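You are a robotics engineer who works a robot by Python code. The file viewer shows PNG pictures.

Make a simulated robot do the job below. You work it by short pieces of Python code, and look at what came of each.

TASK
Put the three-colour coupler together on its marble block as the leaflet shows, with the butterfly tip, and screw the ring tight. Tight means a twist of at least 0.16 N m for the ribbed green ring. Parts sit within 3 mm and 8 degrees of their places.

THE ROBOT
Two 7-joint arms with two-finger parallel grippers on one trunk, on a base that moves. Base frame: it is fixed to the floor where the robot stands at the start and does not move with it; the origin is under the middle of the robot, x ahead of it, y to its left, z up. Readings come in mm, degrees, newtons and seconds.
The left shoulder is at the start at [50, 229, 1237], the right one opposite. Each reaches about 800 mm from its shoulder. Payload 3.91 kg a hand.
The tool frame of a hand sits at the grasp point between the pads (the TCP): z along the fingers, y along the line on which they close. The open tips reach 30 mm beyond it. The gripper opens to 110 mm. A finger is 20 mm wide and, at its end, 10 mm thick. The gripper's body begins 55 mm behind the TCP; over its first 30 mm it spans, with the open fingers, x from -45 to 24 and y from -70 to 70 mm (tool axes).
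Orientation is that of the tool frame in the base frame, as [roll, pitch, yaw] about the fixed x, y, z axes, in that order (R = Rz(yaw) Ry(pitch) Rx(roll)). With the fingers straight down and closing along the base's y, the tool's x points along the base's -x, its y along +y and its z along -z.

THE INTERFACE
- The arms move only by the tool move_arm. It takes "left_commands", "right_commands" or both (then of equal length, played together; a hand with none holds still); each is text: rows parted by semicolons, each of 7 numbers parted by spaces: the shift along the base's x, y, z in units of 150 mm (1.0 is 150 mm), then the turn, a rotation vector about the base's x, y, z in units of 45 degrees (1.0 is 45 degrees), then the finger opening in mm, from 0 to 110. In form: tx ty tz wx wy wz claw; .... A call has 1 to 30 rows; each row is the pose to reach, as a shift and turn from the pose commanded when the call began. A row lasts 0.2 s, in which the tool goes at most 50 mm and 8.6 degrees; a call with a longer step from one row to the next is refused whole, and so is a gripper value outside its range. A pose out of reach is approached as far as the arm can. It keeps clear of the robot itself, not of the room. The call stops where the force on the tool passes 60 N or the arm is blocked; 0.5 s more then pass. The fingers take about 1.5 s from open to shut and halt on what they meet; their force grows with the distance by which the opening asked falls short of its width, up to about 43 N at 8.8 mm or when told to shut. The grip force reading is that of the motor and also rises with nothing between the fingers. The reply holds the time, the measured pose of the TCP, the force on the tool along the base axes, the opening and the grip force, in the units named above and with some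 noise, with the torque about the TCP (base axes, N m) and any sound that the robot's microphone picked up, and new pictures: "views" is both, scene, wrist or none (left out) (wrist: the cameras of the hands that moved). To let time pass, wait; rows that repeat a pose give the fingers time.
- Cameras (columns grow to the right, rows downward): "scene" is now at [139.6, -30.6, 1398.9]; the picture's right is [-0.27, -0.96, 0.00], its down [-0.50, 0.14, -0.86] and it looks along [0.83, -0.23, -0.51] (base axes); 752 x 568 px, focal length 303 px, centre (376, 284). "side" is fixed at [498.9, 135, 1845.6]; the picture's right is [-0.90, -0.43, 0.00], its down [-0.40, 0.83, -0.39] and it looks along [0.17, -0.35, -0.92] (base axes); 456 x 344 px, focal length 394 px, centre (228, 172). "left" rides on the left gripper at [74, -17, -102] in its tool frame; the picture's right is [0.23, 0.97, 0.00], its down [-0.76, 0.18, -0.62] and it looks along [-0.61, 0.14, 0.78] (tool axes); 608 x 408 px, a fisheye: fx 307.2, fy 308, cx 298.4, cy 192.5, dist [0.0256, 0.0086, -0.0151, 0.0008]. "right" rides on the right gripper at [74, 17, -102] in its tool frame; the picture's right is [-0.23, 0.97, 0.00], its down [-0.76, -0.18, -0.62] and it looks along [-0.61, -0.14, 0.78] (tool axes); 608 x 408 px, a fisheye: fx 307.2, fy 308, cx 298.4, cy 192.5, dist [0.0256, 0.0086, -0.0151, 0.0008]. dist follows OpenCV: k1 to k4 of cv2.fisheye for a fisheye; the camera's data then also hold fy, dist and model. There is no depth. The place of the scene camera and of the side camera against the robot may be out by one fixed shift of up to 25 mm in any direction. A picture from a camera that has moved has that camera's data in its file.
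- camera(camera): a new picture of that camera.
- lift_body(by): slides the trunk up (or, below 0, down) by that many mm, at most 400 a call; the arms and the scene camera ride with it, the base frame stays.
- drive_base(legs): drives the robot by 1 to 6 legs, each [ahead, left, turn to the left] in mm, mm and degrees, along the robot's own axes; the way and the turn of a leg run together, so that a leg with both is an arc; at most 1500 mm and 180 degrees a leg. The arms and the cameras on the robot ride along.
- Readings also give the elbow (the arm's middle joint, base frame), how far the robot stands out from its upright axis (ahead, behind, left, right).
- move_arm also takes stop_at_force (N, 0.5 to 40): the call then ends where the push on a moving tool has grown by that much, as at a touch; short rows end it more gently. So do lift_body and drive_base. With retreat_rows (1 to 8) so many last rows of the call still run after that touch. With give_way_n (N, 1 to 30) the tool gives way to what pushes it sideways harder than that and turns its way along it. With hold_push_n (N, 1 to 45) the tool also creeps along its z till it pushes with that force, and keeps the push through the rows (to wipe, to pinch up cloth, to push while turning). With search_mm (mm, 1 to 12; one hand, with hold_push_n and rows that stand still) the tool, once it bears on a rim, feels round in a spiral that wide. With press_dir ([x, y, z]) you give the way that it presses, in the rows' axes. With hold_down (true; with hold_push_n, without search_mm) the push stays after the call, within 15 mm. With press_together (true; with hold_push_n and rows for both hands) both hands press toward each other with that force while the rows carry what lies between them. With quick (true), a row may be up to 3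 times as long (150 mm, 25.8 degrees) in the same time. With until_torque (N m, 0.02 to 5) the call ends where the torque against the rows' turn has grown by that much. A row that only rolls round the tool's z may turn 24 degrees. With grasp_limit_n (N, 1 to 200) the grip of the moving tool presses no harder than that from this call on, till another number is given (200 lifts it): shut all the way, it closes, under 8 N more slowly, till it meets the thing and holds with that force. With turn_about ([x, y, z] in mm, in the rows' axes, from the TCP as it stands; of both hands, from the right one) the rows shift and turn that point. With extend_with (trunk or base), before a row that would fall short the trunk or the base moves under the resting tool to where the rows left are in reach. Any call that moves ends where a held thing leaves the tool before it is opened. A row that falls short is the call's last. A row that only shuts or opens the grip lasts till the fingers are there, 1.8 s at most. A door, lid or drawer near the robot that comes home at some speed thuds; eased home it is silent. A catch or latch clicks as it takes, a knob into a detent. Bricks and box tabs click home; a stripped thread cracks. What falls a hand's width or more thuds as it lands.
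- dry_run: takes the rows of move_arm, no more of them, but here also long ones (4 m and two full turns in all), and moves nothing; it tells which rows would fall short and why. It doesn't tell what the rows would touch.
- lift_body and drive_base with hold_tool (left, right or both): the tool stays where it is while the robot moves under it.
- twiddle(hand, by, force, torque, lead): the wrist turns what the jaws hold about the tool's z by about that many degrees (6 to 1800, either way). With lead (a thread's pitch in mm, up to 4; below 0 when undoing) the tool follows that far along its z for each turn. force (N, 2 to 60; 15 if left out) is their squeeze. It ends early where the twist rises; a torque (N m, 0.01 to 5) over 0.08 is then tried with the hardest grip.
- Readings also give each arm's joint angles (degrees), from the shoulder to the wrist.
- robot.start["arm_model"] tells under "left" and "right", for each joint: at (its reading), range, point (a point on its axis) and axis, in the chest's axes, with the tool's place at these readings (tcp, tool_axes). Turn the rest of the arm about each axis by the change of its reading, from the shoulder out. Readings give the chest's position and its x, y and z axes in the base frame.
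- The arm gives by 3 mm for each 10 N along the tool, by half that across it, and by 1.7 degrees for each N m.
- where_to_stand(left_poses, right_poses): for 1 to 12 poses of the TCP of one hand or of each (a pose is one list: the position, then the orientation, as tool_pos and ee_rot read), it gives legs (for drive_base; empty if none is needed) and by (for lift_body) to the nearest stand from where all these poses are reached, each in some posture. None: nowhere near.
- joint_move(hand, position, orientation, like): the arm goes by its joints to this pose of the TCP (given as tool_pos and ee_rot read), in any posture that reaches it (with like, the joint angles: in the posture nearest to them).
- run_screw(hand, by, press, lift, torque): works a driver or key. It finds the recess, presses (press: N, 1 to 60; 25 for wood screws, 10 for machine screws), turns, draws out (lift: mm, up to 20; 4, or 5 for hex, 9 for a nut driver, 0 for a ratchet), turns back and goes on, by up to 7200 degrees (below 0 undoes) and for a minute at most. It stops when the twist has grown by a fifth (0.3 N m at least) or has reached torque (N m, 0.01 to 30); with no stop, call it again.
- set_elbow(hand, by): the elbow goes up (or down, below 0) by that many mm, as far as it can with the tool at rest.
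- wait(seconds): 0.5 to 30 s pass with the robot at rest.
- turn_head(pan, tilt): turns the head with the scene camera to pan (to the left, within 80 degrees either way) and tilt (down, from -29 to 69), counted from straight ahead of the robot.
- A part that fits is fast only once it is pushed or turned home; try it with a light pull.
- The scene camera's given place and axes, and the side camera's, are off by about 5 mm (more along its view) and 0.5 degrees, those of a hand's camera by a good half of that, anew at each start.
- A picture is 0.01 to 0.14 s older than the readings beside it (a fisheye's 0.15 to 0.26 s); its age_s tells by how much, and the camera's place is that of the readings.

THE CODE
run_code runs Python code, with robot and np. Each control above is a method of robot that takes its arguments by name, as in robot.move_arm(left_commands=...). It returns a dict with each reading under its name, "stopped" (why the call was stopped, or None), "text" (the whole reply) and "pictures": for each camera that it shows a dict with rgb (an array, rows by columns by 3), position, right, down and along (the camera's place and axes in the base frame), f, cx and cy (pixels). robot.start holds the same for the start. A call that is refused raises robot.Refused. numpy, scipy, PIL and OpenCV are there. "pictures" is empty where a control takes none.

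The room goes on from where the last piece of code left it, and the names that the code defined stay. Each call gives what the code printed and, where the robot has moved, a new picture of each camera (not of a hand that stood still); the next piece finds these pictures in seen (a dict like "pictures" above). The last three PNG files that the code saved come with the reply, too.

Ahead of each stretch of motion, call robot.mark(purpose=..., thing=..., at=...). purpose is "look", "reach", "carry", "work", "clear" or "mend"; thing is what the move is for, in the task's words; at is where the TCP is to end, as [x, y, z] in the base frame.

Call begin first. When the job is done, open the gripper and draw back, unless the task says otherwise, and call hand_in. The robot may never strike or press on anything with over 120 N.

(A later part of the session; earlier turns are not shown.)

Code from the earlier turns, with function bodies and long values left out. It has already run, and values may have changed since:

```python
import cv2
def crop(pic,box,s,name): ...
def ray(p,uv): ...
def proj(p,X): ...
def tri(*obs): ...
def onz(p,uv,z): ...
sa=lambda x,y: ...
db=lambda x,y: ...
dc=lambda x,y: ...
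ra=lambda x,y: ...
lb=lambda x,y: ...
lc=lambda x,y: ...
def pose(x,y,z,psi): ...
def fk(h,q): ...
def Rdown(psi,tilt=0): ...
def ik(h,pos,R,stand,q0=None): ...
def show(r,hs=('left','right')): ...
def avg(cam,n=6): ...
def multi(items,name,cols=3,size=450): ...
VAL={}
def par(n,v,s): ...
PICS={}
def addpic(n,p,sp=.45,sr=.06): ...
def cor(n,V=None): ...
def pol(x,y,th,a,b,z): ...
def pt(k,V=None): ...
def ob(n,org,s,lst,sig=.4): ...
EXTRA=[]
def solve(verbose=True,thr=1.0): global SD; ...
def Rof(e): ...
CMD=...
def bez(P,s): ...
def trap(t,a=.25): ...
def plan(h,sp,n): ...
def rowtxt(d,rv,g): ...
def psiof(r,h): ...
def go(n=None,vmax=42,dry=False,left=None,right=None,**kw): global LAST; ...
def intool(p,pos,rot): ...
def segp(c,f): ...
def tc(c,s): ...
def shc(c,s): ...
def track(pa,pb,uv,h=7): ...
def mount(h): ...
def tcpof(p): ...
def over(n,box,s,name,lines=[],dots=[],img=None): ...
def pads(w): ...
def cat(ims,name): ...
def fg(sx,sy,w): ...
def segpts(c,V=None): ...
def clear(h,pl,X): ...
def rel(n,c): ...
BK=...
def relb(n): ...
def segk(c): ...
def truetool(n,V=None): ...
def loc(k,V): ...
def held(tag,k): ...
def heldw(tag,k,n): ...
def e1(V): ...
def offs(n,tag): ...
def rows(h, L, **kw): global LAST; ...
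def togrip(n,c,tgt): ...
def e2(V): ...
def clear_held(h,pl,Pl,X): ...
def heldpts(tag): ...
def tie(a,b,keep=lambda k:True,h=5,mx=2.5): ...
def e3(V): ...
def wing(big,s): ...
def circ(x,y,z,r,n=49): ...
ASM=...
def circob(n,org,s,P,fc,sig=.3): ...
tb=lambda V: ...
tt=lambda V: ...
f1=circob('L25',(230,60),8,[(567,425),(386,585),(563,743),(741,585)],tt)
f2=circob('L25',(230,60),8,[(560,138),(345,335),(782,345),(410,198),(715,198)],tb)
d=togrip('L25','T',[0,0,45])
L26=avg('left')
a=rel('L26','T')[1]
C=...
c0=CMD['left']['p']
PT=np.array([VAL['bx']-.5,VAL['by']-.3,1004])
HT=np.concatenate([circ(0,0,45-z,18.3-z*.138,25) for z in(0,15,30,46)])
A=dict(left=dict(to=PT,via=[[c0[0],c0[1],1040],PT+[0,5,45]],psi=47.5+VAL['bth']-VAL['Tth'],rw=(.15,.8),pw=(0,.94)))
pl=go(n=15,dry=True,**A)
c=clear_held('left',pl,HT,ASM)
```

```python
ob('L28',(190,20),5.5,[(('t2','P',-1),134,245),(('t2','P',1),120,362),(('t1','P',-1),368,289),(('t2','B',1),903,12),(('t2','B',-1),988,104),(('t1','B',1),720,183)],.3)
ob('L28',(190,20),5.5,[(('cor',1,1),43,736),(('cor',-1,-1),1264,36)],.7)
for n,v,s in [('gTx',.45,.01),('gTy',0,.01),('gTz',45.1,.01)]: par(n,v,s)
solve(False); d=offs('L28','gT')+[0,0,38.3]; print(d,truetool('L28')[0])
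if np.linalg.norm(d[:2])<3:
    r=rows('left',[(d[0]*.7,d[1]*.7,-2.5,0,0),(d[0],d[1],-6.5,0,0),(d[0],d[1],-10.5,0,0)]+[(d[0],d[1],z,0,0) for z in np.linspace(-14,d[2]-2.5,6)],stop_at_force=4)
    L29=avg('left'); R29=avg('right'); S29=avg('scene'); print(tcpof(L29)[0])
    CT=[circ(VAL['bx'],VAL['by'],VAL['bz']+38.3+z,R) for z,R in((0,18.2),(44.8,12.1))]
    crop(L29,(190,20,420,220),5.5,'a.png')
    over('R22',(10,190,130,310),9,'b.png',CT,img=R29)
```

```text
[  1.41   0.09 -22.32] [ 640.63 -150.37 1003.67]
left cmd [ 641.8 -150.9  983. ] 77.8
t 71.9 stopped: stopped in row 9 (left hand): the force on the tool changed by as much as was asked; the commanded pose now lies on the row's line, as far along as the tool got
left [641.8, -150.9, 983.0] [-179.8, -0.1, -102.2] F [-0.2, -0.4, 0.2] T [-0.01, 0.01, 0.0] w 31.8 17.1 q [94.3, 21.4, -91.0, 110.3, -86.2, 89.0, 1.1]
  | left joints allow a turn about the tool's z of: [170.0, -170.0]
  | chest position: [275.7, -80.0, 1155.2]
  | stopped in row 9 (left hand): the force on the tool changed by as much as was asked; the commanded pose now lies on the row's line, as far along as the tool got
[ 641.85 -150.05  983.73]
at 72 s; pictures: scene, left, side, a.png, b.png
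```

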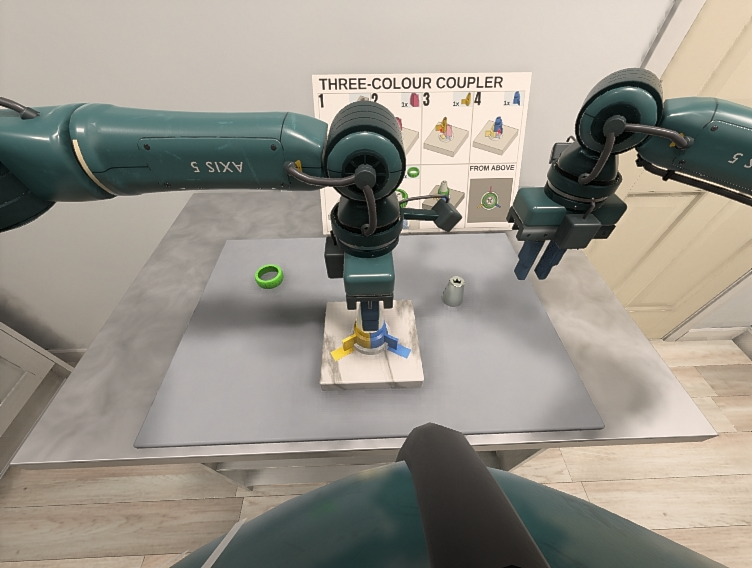

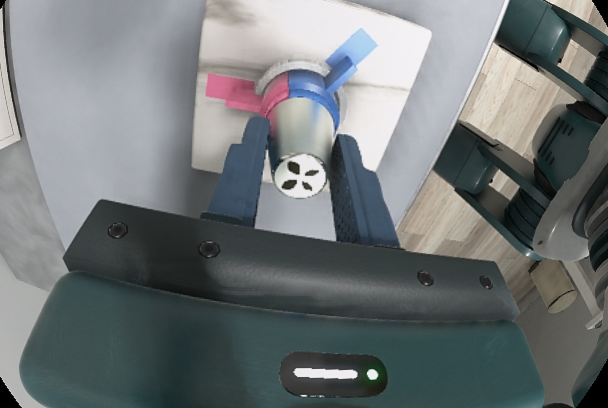

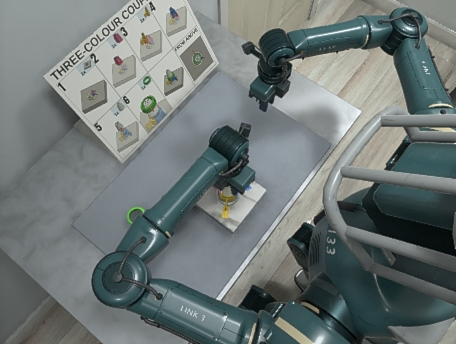

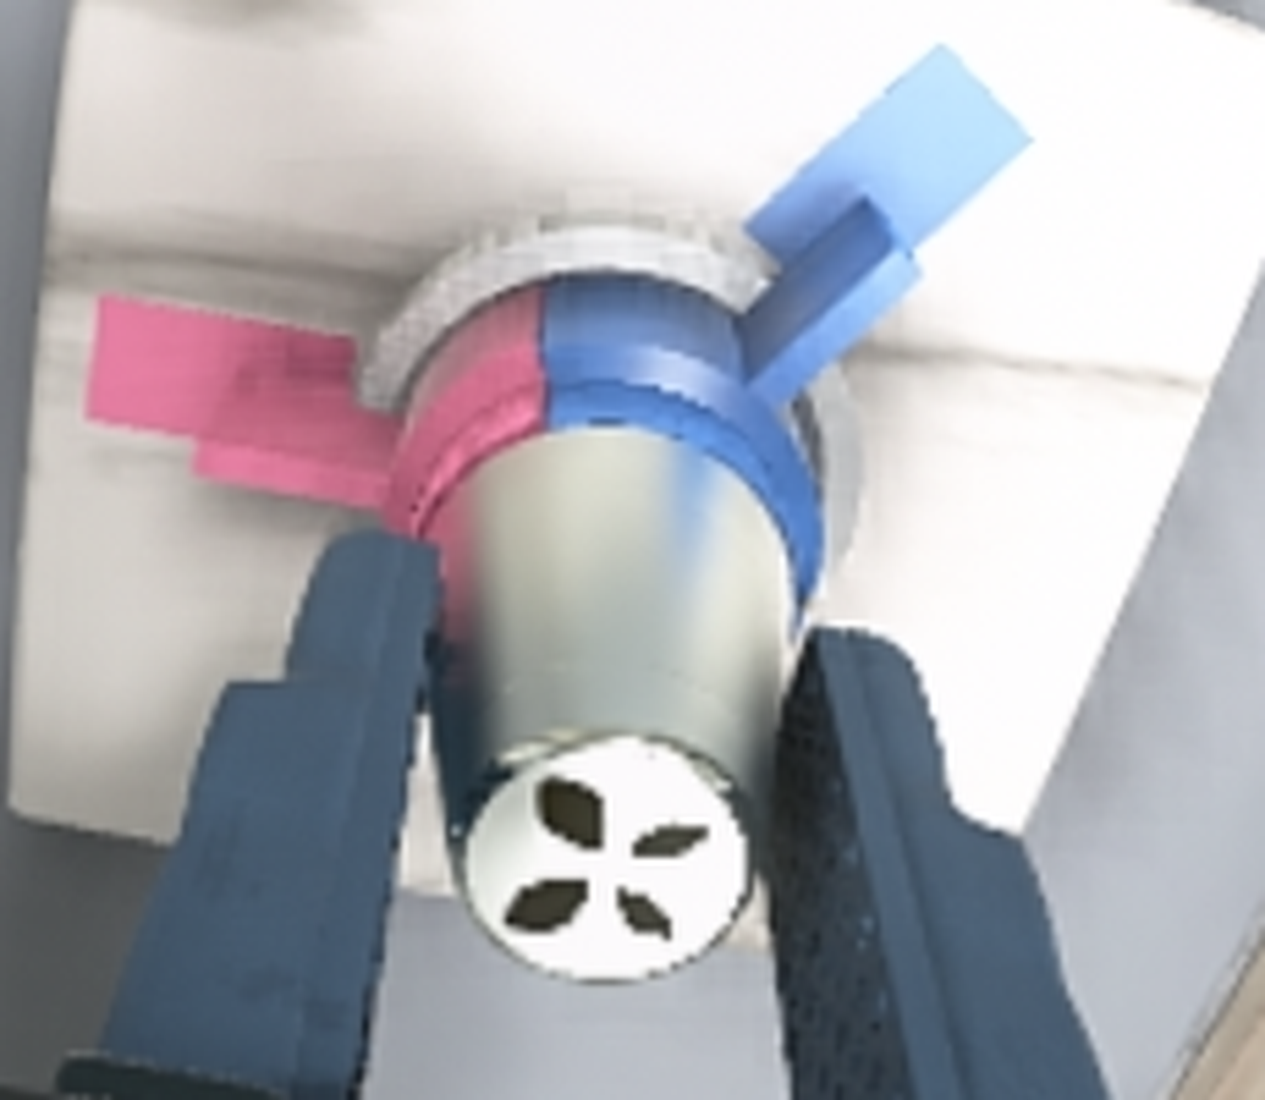

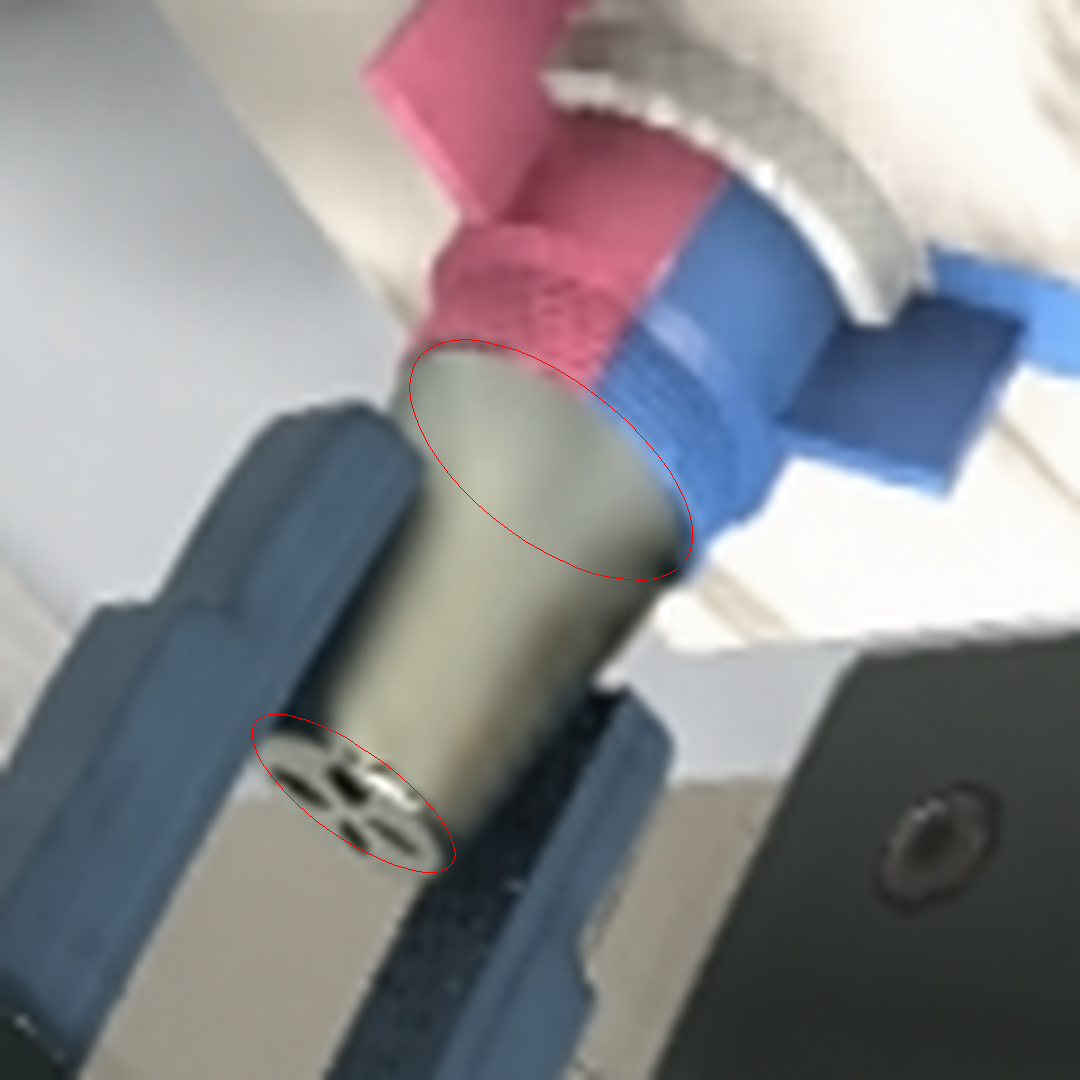

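```python
r=rows('left',[(0,0,-1.5,0,0),(0,0,-3,0,0),(0,0,-3,0,0)]); print(tcpof(avg('left',1))[0])
def green(p,s=4):
    f=cv2.resize(p['rgbf'].astype(np.float32),None,fx=s,fy=s,interpolation=cv2.INTER_CUBIC)
    return (f[...,1]-f[...,2])/(f[...,1]+20)
def ringcont(n,c,h=60,N=36):
    g=green(PICS[n]); m=(g>.25).astype(np.uint8); M=np.zeros_like(m); u=(np.array(c)*4).astype(int)
    M[max(0,u[1]-4*h):u[1]+4*h,max(0,u[0]-4*h):u[0]+4*h]=1
    cs,_=cv2.findContours(m*M,cv2.RETR_EXTERNAL,cv2.CHAIN_APPROX_NONE); C=max(cs,key=cv2.contourArea)[:,0]
    C=(C[np.linspace(0,len(C)-1,N,endpoint=False).astype(int)]+.5)/4
    return C[(C[:,0]>2)&(C[:,1]>2)&(C[:,0]<606)]
def cylob(n,uv,fc,sig=.6):
    p=PICS[n]; A=np.array([p['right'],p['down'],p['along']]); D=np.array([np.linalg.solve(A.T,ray(p,u)[1]) for u in uv])
    def f(V):
        q=cor(n,V); d=D@np.array([q['right'],q['down'],q['along']]); c,R,H=fc(V); o=q['position']
        s=d[:,:2]/d[:,2:]; a=o[:2]+s*(c[2]-o[2])-c[:2]
        z=np.clip(-(a*s).sum(1)/(s*s).sum(1),min(0,H),max(0,H))
        return (np.linalg.norm(a+s*z[:,None],axis=1)-R)/sig
    EXTRA.append(f); return f
for n,v,s in [('Gx',826,10),('Gy',0,10),('GR',24,3),('GH',17,4)]: par(n,v,s)
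gc=lambda V:(np.array([V['Gx'],V['Gy'],V['mz']]),V['GR'],V['GH'])
FS={}
for n in ['L1','L2','L19','L21','L25','L16','R6']:
    FS[n]=cylob(n,ringcont(n,proj(cor(n),[826,0,882])),gc,.9)
solve(False); print({k:(round(VAL[k],2),round(SD[k],2)) for k in ['Gx','Gy','GR','GH','mz','bx','by','bz']},{n:round(np.std(f(VAL))*.9,2) for n,f in FS.items()})
C=[circ(VAL['Gx'],VAL['Gy'],VAL['mz']+z,R) for z,R in((0,VAL['GR']),(VAL['GH'],VAL['GR']),(VAL['GH'],18.5),(0,20.5))]
cat([over('L21',(115,35,230,150),6.5,None,C),over('L19',(150,18,245,113),7.8,None,C)],'a.png')
cat([over('L21',(115,35,230,150),6.5,None),over('L19',(150,18,245,113),7.8,None)],'b.png')
```

```text
left cmd [ 641.8 -150.9  980. ] 77.8
t 72.5 stopped: None
left [641.8, -150.9, 983.0] [-179.9, -0.2, -102.2] F [1.4, 0.3, 4.1] T [0.05, 0.07, -0.02] w 31.8 17.0 q [94.2, 21.4, -91.0, 110.3, -86.2, 89.0, 1.0]
  | left joints allow a turn about the tool's z of: [170.0, -170.0]
  | chest position: [275.5, -79.9, 1155.3]
[ 641.83 -149.98  983.71]
{'Gx': (np.float64(825.1), np.float64(0.36)), 'Gy': (np.float64(-4.5), np.float64(0.35)), 'GR': (np.float64(23.7), np.float64(0.11)), 'GH': (np.float64(14.88), np.float64(0.28)), 'mz': (np.float64(873.35), np.float64(0.59)), 'bx': (np.float64(642.09), np.float64(0.25)), 'by': (np.float64(-150.85), np.float64(0.26)), 'bz': (np.float64(898.03), np.float64(0.58))} {'L1': np.float64(0.38), 'L2': np.float64(0.69), 'L19': np.float64(0.26), 'L21': np.float64(0.3), 'L25': np.float64(0.4), 'L16': np.float64(0.36), 'R6': np.float64(0.4)}
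at 73 s; pictures: scene, side, a.png, b.png
```

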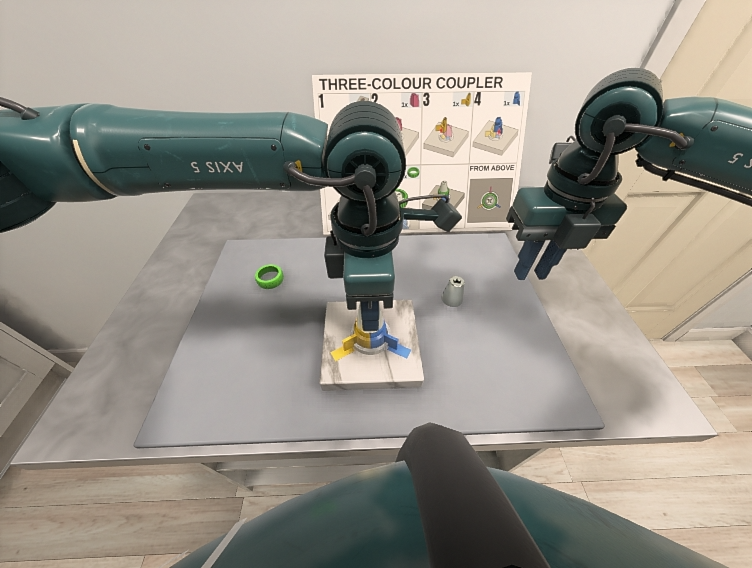

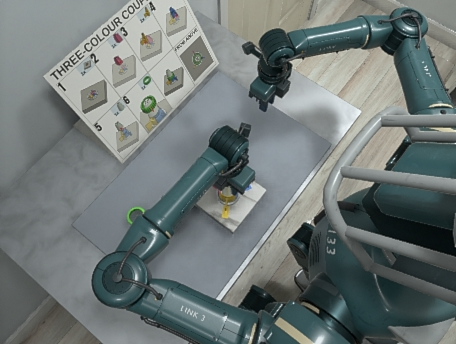

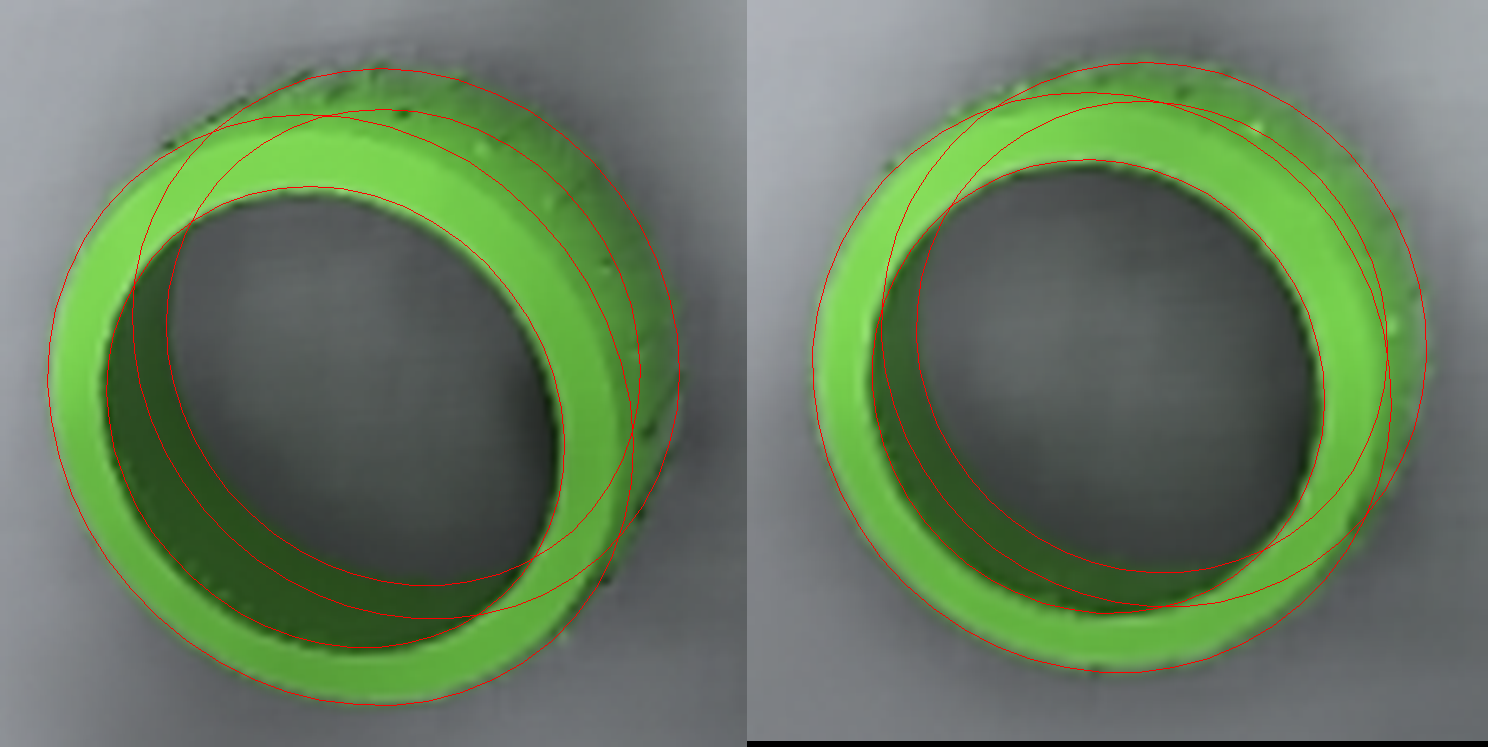

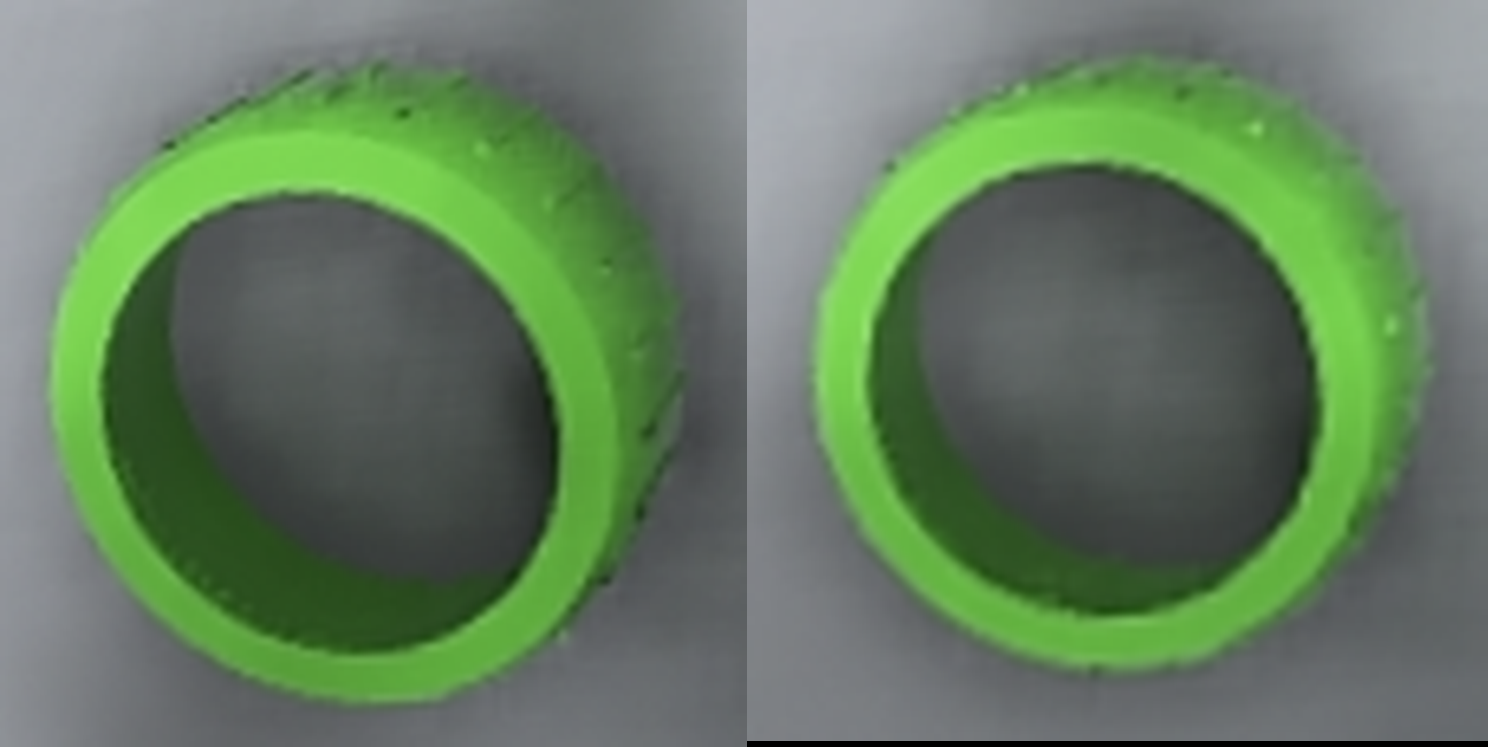

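```python
robot.mark(purpose='clear',thing='butterfly tip',at=[642,-151,1025])
r=rows('left',[(0,0,2,0,0),(0,0,2,0,46)])
c0=CMD['left']['p']
TIP=np.concatenate([circ(VAL['bx'],VAL['by'],938+z,18.3-z*.138,25) for z in(0,15,30,38,46)])
GG=np.array([VAL['Gx'],VAL['Gy'],934])
A=dict(left=dict(to=GG,via=[c0+[0,0,75],c0+[30,25,75],GG+[0,0,70]],g=62,psi=165,rw=(.18,.92),pw=(0,.95)))
pl=go(n=16,dry=True,**A); c=clear('left',pl,np.r_[ASM,TIP]); print(np.c_[pl['left'][0]+c0,c])
if c.min()>10 and r['left_grip_width']>42:
    robot.mark(purpose='reach',thing='ribbed green ring',at=[float(GG[0]),float(GG[1]),906.5])
    r=go(n=16,**A)
    L30=avg('left'); R30=avg('right'); S30=avg('scene'); D30=avg('side'); addpic('L30',L30,1,.08); addpic('S30',S30); addpic('R30',R30,1.2,.1)
    over('L30',(220,50,390,190),7,'a.png',C)
    CT=[circ(VAL['bx'],VAL['by'],VAL['bz']+39.8+z,R) for z,R in((0,18.2),(44.8,12.1))]
    cat([over('R22',(10,190,130,310),6,None,CT,img=R30),over('S30',(325,280,415,370),8,None,CT)],'b.png')
```

```text
left cmd [ 641.8 -150.9  982. ] 77.8
t 73.2 stopped: None
left [642.4, -151.4, 981.8] [179.9, -0.1, -102.2] F [-0.2, 0.0, -0.5] T [-0.01, 0.01, -0.02] w 45.7 0.0 q [94.1, 21.4, -91.1, 110.0, -86.2, 89.0, 0.8]
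  | left joints allow a turn about the tool's z of: [170.0, -170.0]
  | chest position: [275.7, -80.0, 1155.1]
16 rows every row is in reach
[[ 641.82 -150.88  984.94   14.66]
 [ 642.14 -150.62  993.77   16.85]
 [ 644.08 -149.03 1008.25   16.55]
 [ 652.19 -142.43 1025.68   15.62]
 [ 671.04 -127.24 1035.43   21.55]
 [ 695.18 -107.89 1034.8    27.36]
 [ 719.16  -88.72 1028.66   46.35]
 [ 742.54  -70.09 1019.34   73.01]
 [ 765.21  -52.05 1007.46  100.6 ]
 [ 786.86  -34.84  992.86  122.51]
 [ 804.58  -20.77  976.97  141.07]
 [ 816.56  -11.27  961.51  153.25]
 [ 822.89   -6.25  947.88  161.14]
 [ 824.89   -4.67  938.23  164.74]
 [ 825.1    -4.5   934.12  165.34]
 [ 825.1    -4.5   934.    165.34]]
left cmd [825.1  -4.5 934. ] 165 err [ 1.1 -1.  -0.3] -0.2
t 76.5 stopped: None
left [826.2, -5.5, 933.7] [179.8, 0.1, -15.2] F [0.2, -0.7, -0.8] T [0.01, 0.0, 0.02] w 61.9 0.1 q [90.0, 41.1, -95.4, 88.4, -89.8, 84.5, 46.6]
  | left joints allow a turn about the tool's z of: [210.0, -120.0]
  | chest position: [275.8, -80.0, 1154.9]
at 77 s; pictures: scene, left, side, a.png, b.png
```

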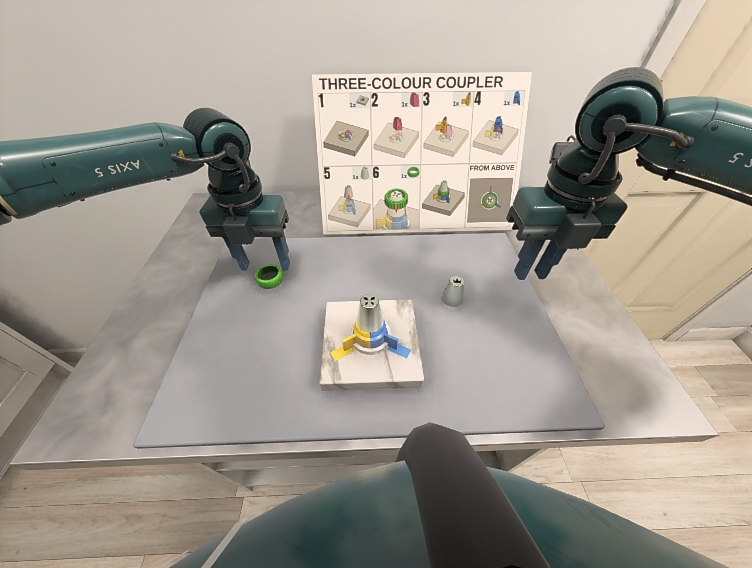

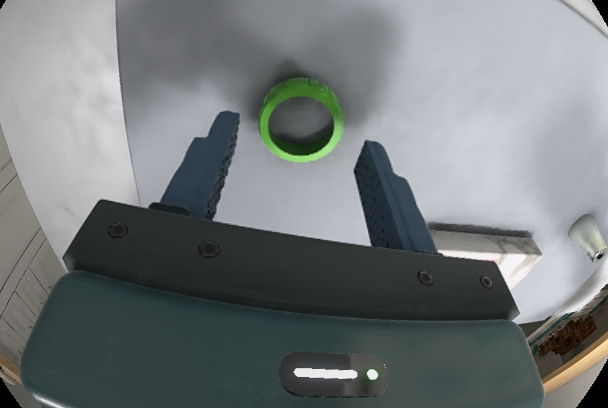

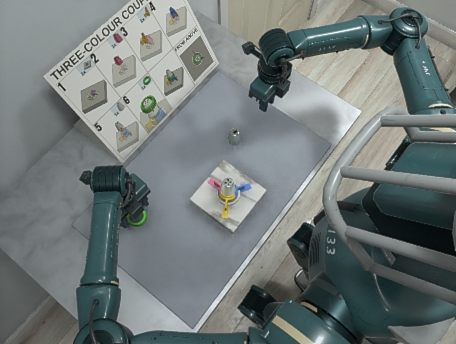

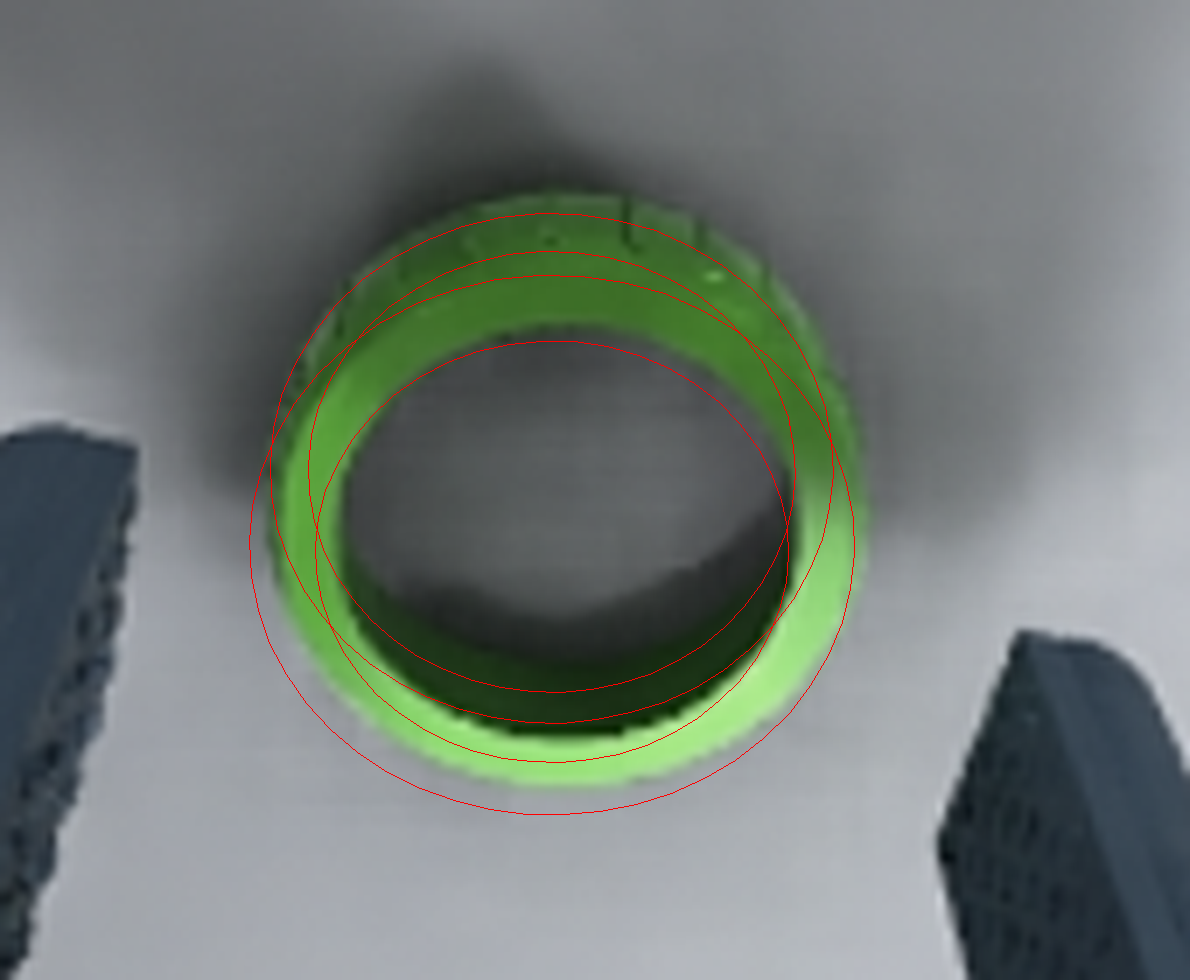

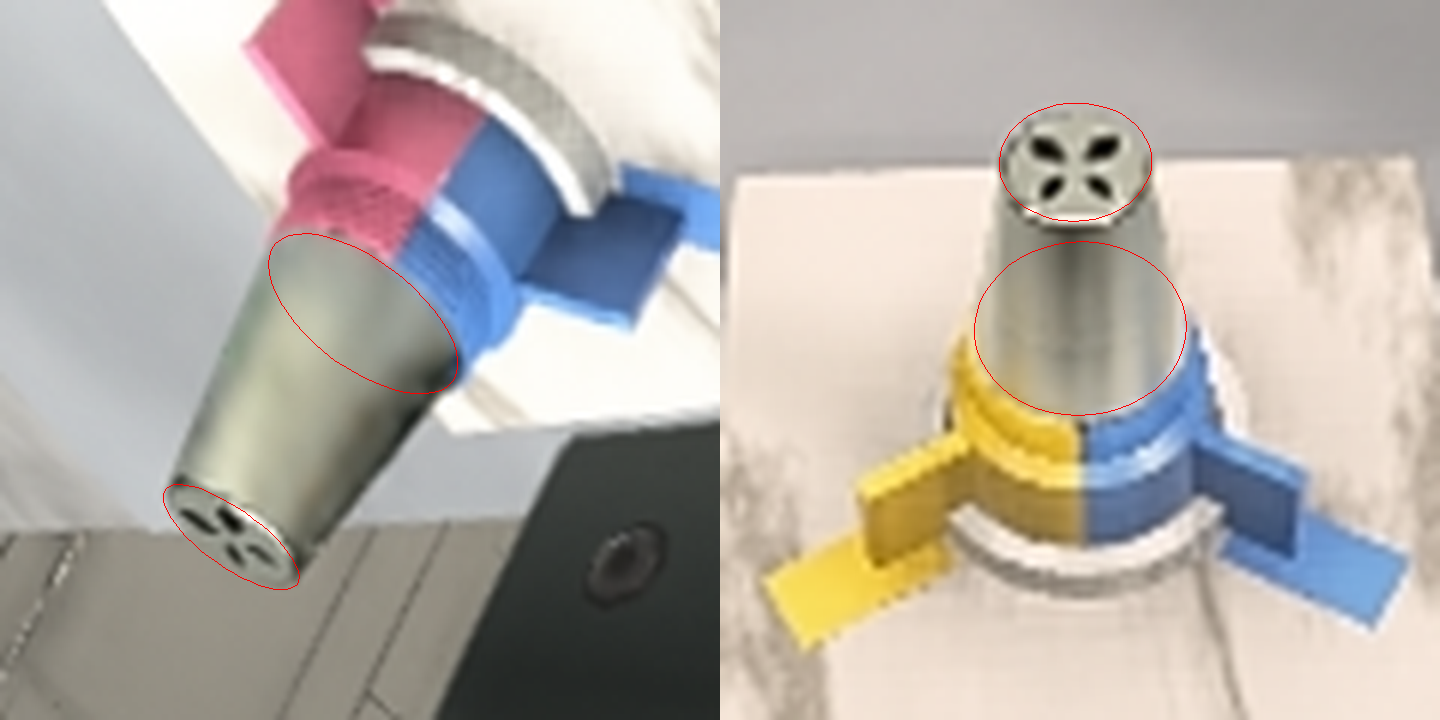

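```python
par('Gr',18.4,1); par('GT',15.5,2)
gi=lambda V:(np.array([V['Gx'],V['Gy'],V['mz']+V['GT']]),V['Gr'])
f=cylob('L30',ringcont('L30',(301,120)),gc,.8)
circob('L30',(220,50),7,[(570,325),(341,520),(572,739),(801,525)],gi)
circob('L21',(115,35),6.5,[(305,192),(101,385),(360,654),(559,445)],gi)
circob('L19',(150,18),7.8,[(1085-747,164),(867-747,370),(1120-747,617),(1322-747,405)],gi)
solve(False); print({k:(round(VAL[k],2),round(SD[k],2)) for k in ['Gx','Gy','GR','GH','Gr','GT','mz']},rel('L30','G'))
d=togrip('L30','G',[0,0,34.3]); print(d)
c0=CMD['left']['p']
r=go(n=5,left=dict(to=c0+d,via=[c0+d*[1,1,.4]],pw=(0,.9),g=57,gat=.5))
L31=avg('left'); addpic('L31',L31,1,.08)
f=cylob('L31',ringcont('L31',(301,138),70),gc,.8); solve(False); print(rel('L31','G'))
C=[circ(VAL['Gx'],VAL['Gy'],VAL['mz']+z,R) for z,R in((0,VAL['GR']),(VAL['GH'],VAL['GR']),(VAL['GT'],VAL['Gr']))]
over('L31',(210,70,400,210),7,'a.png',C)
```

```text
{'Gx': (np.float64(825.1), np.float64(0.33)), 'Gy': (np.float64(-4.61), np.float64(0.32)), 'GR': (np.float64(23.64), np.float64(0.1)), 'GH': (np.float64(14.89), np.float64(0.27)), 'Gr': (np.float64(18.36), np.float64(0.1)), 'GT': (np.float64(16.02), np.float64(0.36)), 'mz': (np.float64(873.2), np.float64(0.59))} (array([825.3 ,  -3.79, 937.45]), array([ 0.02,  0.74, 64.25]), array([179.91,  -0.02, -15.27]))
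[ -0.19  -0.77 -29.95]
left cmd [824.91  -5.27 904.05] 165 err [ 0.09  0.57 -2.45] -0.2
t 77.9 stopped: None
left [825.0, -4.7, 901.6] [179.9, 0.0, -15.2] F [-0.1, 0.6, -0.5] T [-0.03, -0.02, 0.01] w 56.9 0.1 q [86.9, 40.6, -96.5, 87.7, -92.0, 81.3, 46.5]
  | left joints allow a turn about the tool's z of: [210.0, -120.0]
  | chest position: [275.7, -80.0, 1154.9]
(array([824.27,  -5.05, 903.63]), array([ 0.73, -0.56, 30.43]), array([179.9 ,  -0.03, -15.34]))
at 78 s; pictures: scene, left, side, a.png
```

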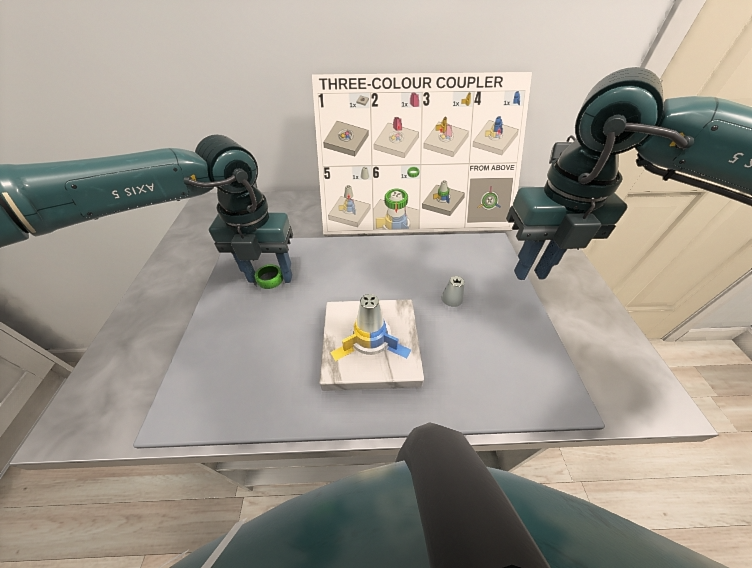

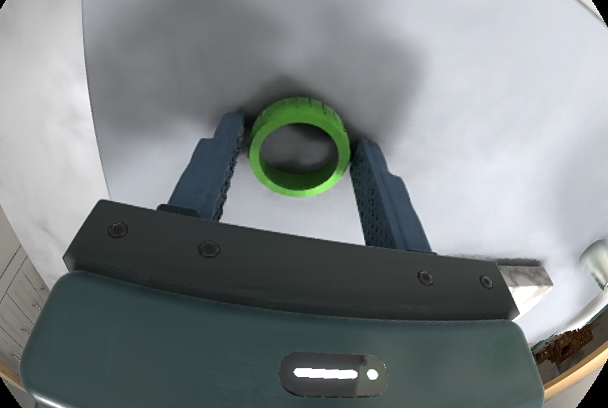

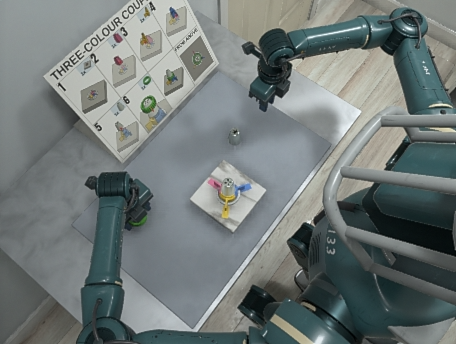

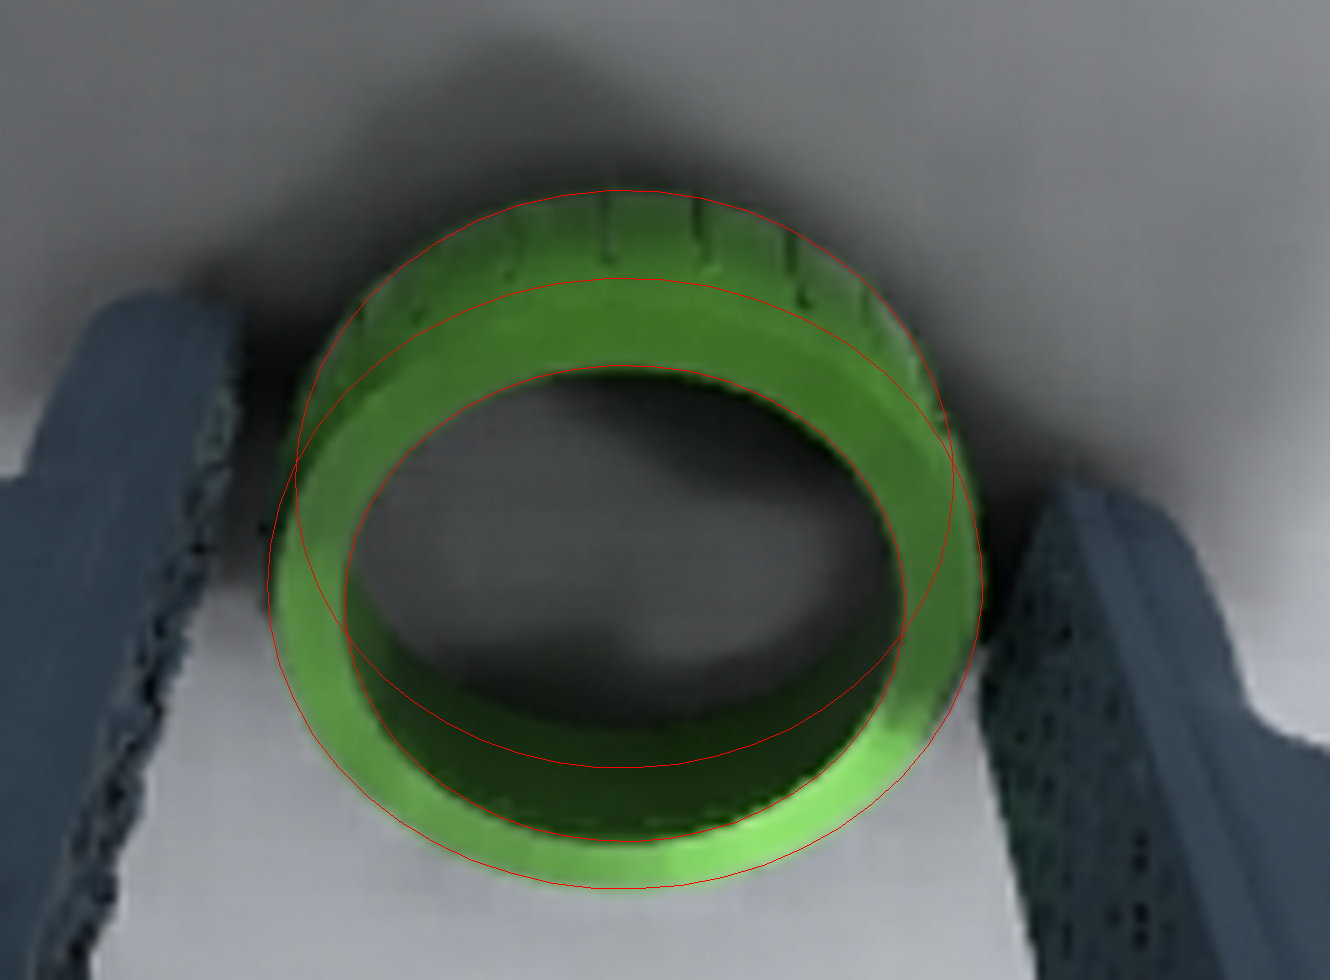

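```python
r=rows('left',[(0.4,.2,3.5,0,57),(0.4,.2,3.5,0,0)],grasp_limit_n=25)
L32=avg('left'); addpic('L32',L32,1,.08)
for n,v,s in [('gGx',0,3),('gGy',0,.4),('gGz',33,3)]: par(n,v,s)
hg=lambda V:(np.array([V['gGx'],V['gGy'],V['gGz']]),V['GR'],-V['GH'])
uv=ringcont('L32',(301,143),70); uv=uv[np.abs(uv[:,0]-300)<42]
f=cylob('LT',uv,hg,.5)
def e4(V):
    t,Rm=truetool('L32',V); return (t+Rm@[V['gGx'],V['gGy'],V['gGz']]-[V['Gx'],V['Gy'],V['mz']])/[.4,.6,.3]
EXTRA.append(e4); solve(False); print([round(VAL['gG'+a],2) for a in 'xyz'],truetool('L32')[0],tcpof(L32)[0])
CH=[circ(VAL['gGx'],VAL['gGy'],VAL['gGz']-z,R) for z,R in((0,VAL['GR']),(VAL['GH'],VAL['GR']),(VAL['GT'],VAL['Gr']))]
over('LT',(210,70,400,210),7,'a.png',CH,img=L32)
```

```text
left cmd [825.31  -5.07 907.55] 165.0
t 79.2 stopped: None
left [828.0, -5.2, 906.9] [179.9, 0.0, -15.2] F [-0.1, 0.9, 0.6] T [0.02, -0.01, -0.02] w 47.5 23.7 q [87.2, 40.6, -96.3, 87.6, -91.7, 81.7, 46.4]
  | left joints allow a turn about the tool's z of: [210.0, -120.0]
  | chest position: [275.7, -80.0, 1154.9]
[np.float64(-0.94), np.float64(-0.09), np.float64(34.47)] [825.83  -5.41 907.81] [825.08  -6.22 908.08]
at 79 s; pictures: scene, left, side, a.png
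```

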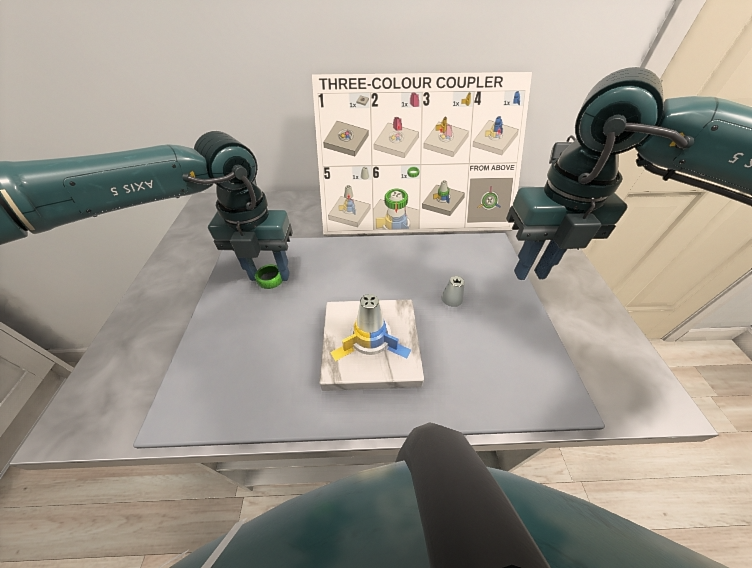

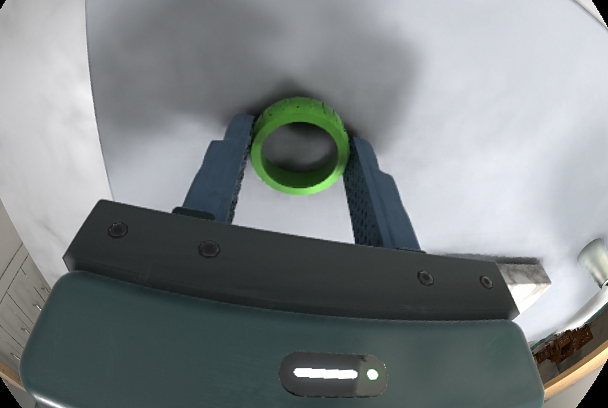

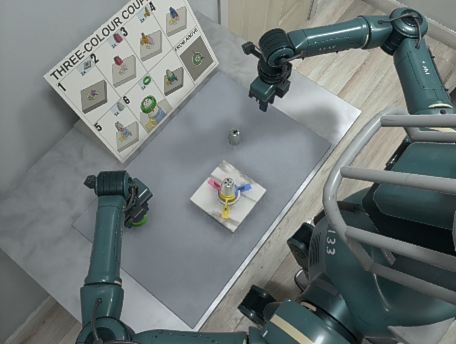

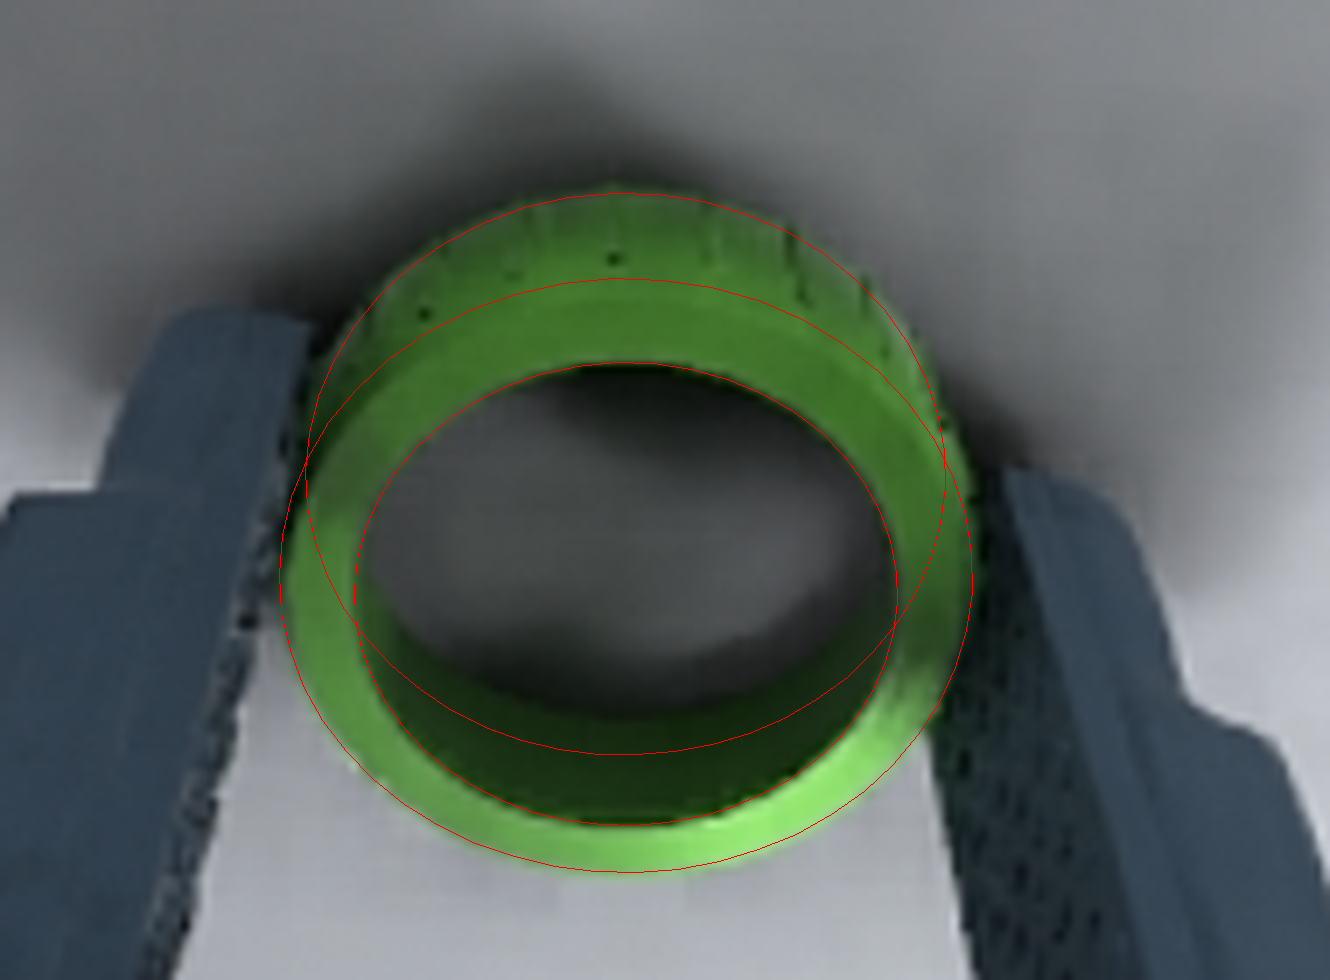

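```python
c0=CMD['left']['p']; PS=238
PG=np.array([VAL['bx'],VAL['by'],1000])-Rdown(PS)@[VAL['gGx'],VAL['gGy'],0]
HG=np.concatenate([circ(VAL['gGx'],0,VAL['gGz']-z,R,49) for z,R in((0,20.2),(0,24),(8,20.2),(13,18.4),(16,18.4))])
TIP=np.concatenate([circ(VAL['bx'],VAL['by'],938+z,18.3-z*.138,49) for z in np.linspace(0,46,16)]+[circ(VAL['bx'],VAL['by'],984,R) for R in(1,4,8)])
A=dict(left=dict(to=PG,via=[[c0[0],c0[1],1060],[PG[0]+30,PG[1]+25,1070],[PG[0],PG[1],1065],[PG[0],PG[1],1040]],psi=PS,rw=(.1,.7),pw=(0,.93)))
pl=go(n=19,dry=True,**A); c=clear_held('left',pl,HG,np.r_[ASM,TIP]); print(np.c_[pl['left'][0]+c0,c])
if c.min()>5.5:
    robot.mark(purpose='carry',thing='ribbed green ring',at=[float(PG[0]),float(PG[1]),968])
    r=go(n=19,**A)
    L33=avg('left'); R33=avg('right'); S33=avg('scene'); addpic('L33',L33,1.5,.1); addpic('S33',S33); addpic('R33',R33,1.2,.1)
    t,Rm=truetool('L33'); print(t)
    CW=[x@Rm.T+t for x in CH]
    over('L33',(180,10,420,220),5.5,'a.png',CW,dots=[pt(k) for k in BK])
    over('R22',(10,160,150,310),7,'b.png',CW+CT,dots=[pt(k) for k in BK],img=R33)
    over('S33',(320,280,420,370),12,'c.png',CW,dots=[pt(k) for k in BK])
```

```text
19 rows every row is in reach
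[[ 825.29   -5.08  910.01  184.67]
 [ 825.05   -5.27  917.38  183.56]
 [ 823.95   -6.13  929.6   181.41]
 [ 820.9    -8.54  946.35  177.43]
 [ 814.31  -13.74  966.8   169.33]
 [ 802.51  -23.06  989.23  157.47]
 [ 785.42  -36.55 1010.27  143.  ]
 [ 765.53  -52.3  1026.99  121.23]
 [ 743.89  -69.44 1039.7    95.94]
 [ 721.15  -87.49 1048.72   71.26]
 [ 697.72 -106.13 1053.98   49.57]
 [ 674.49 -124.67 1054.44   36.3 ]
 [ 655.46 -139.93 1047.89   29.41]
 [ 645.19 -148.23 1032.79   15.17]
 [ 642.95 -150.05 1017.53    7.75]
 [ 642.69 -150.27 1006.86    6.52]
 [ 642.68 -150.28 1001.1     5.74]
 [ 642.68 -150.28 1000.      5.58]
 [ 642.68 -150.28 1000.      5.58]]
left cmd [ 642.68 -150.28 1000.  ] 238 err [-0.38  1.98 -0.3 ] -0.1
t 83.1 stopped: None
left [642.3, -148.3, 999.7] [-179.7, 0.0, 57.9] F [0.1, 0.4, 0.0] T [-0.01, 0.03, -0.02] w 47.5 23.4 q [99.4, 21.5, -93.5, 110.0, -81.5, 87.2, 160.2]
  | left joints allow a turn about the tool's z of: [330.0, -10.0]
  | chest position: [275.5, -80.9, 1155.4]
[ 642.36 -149.93  999.06]
at 83 s; pictures: scene, left, side, a.png, b.png, c.png
```

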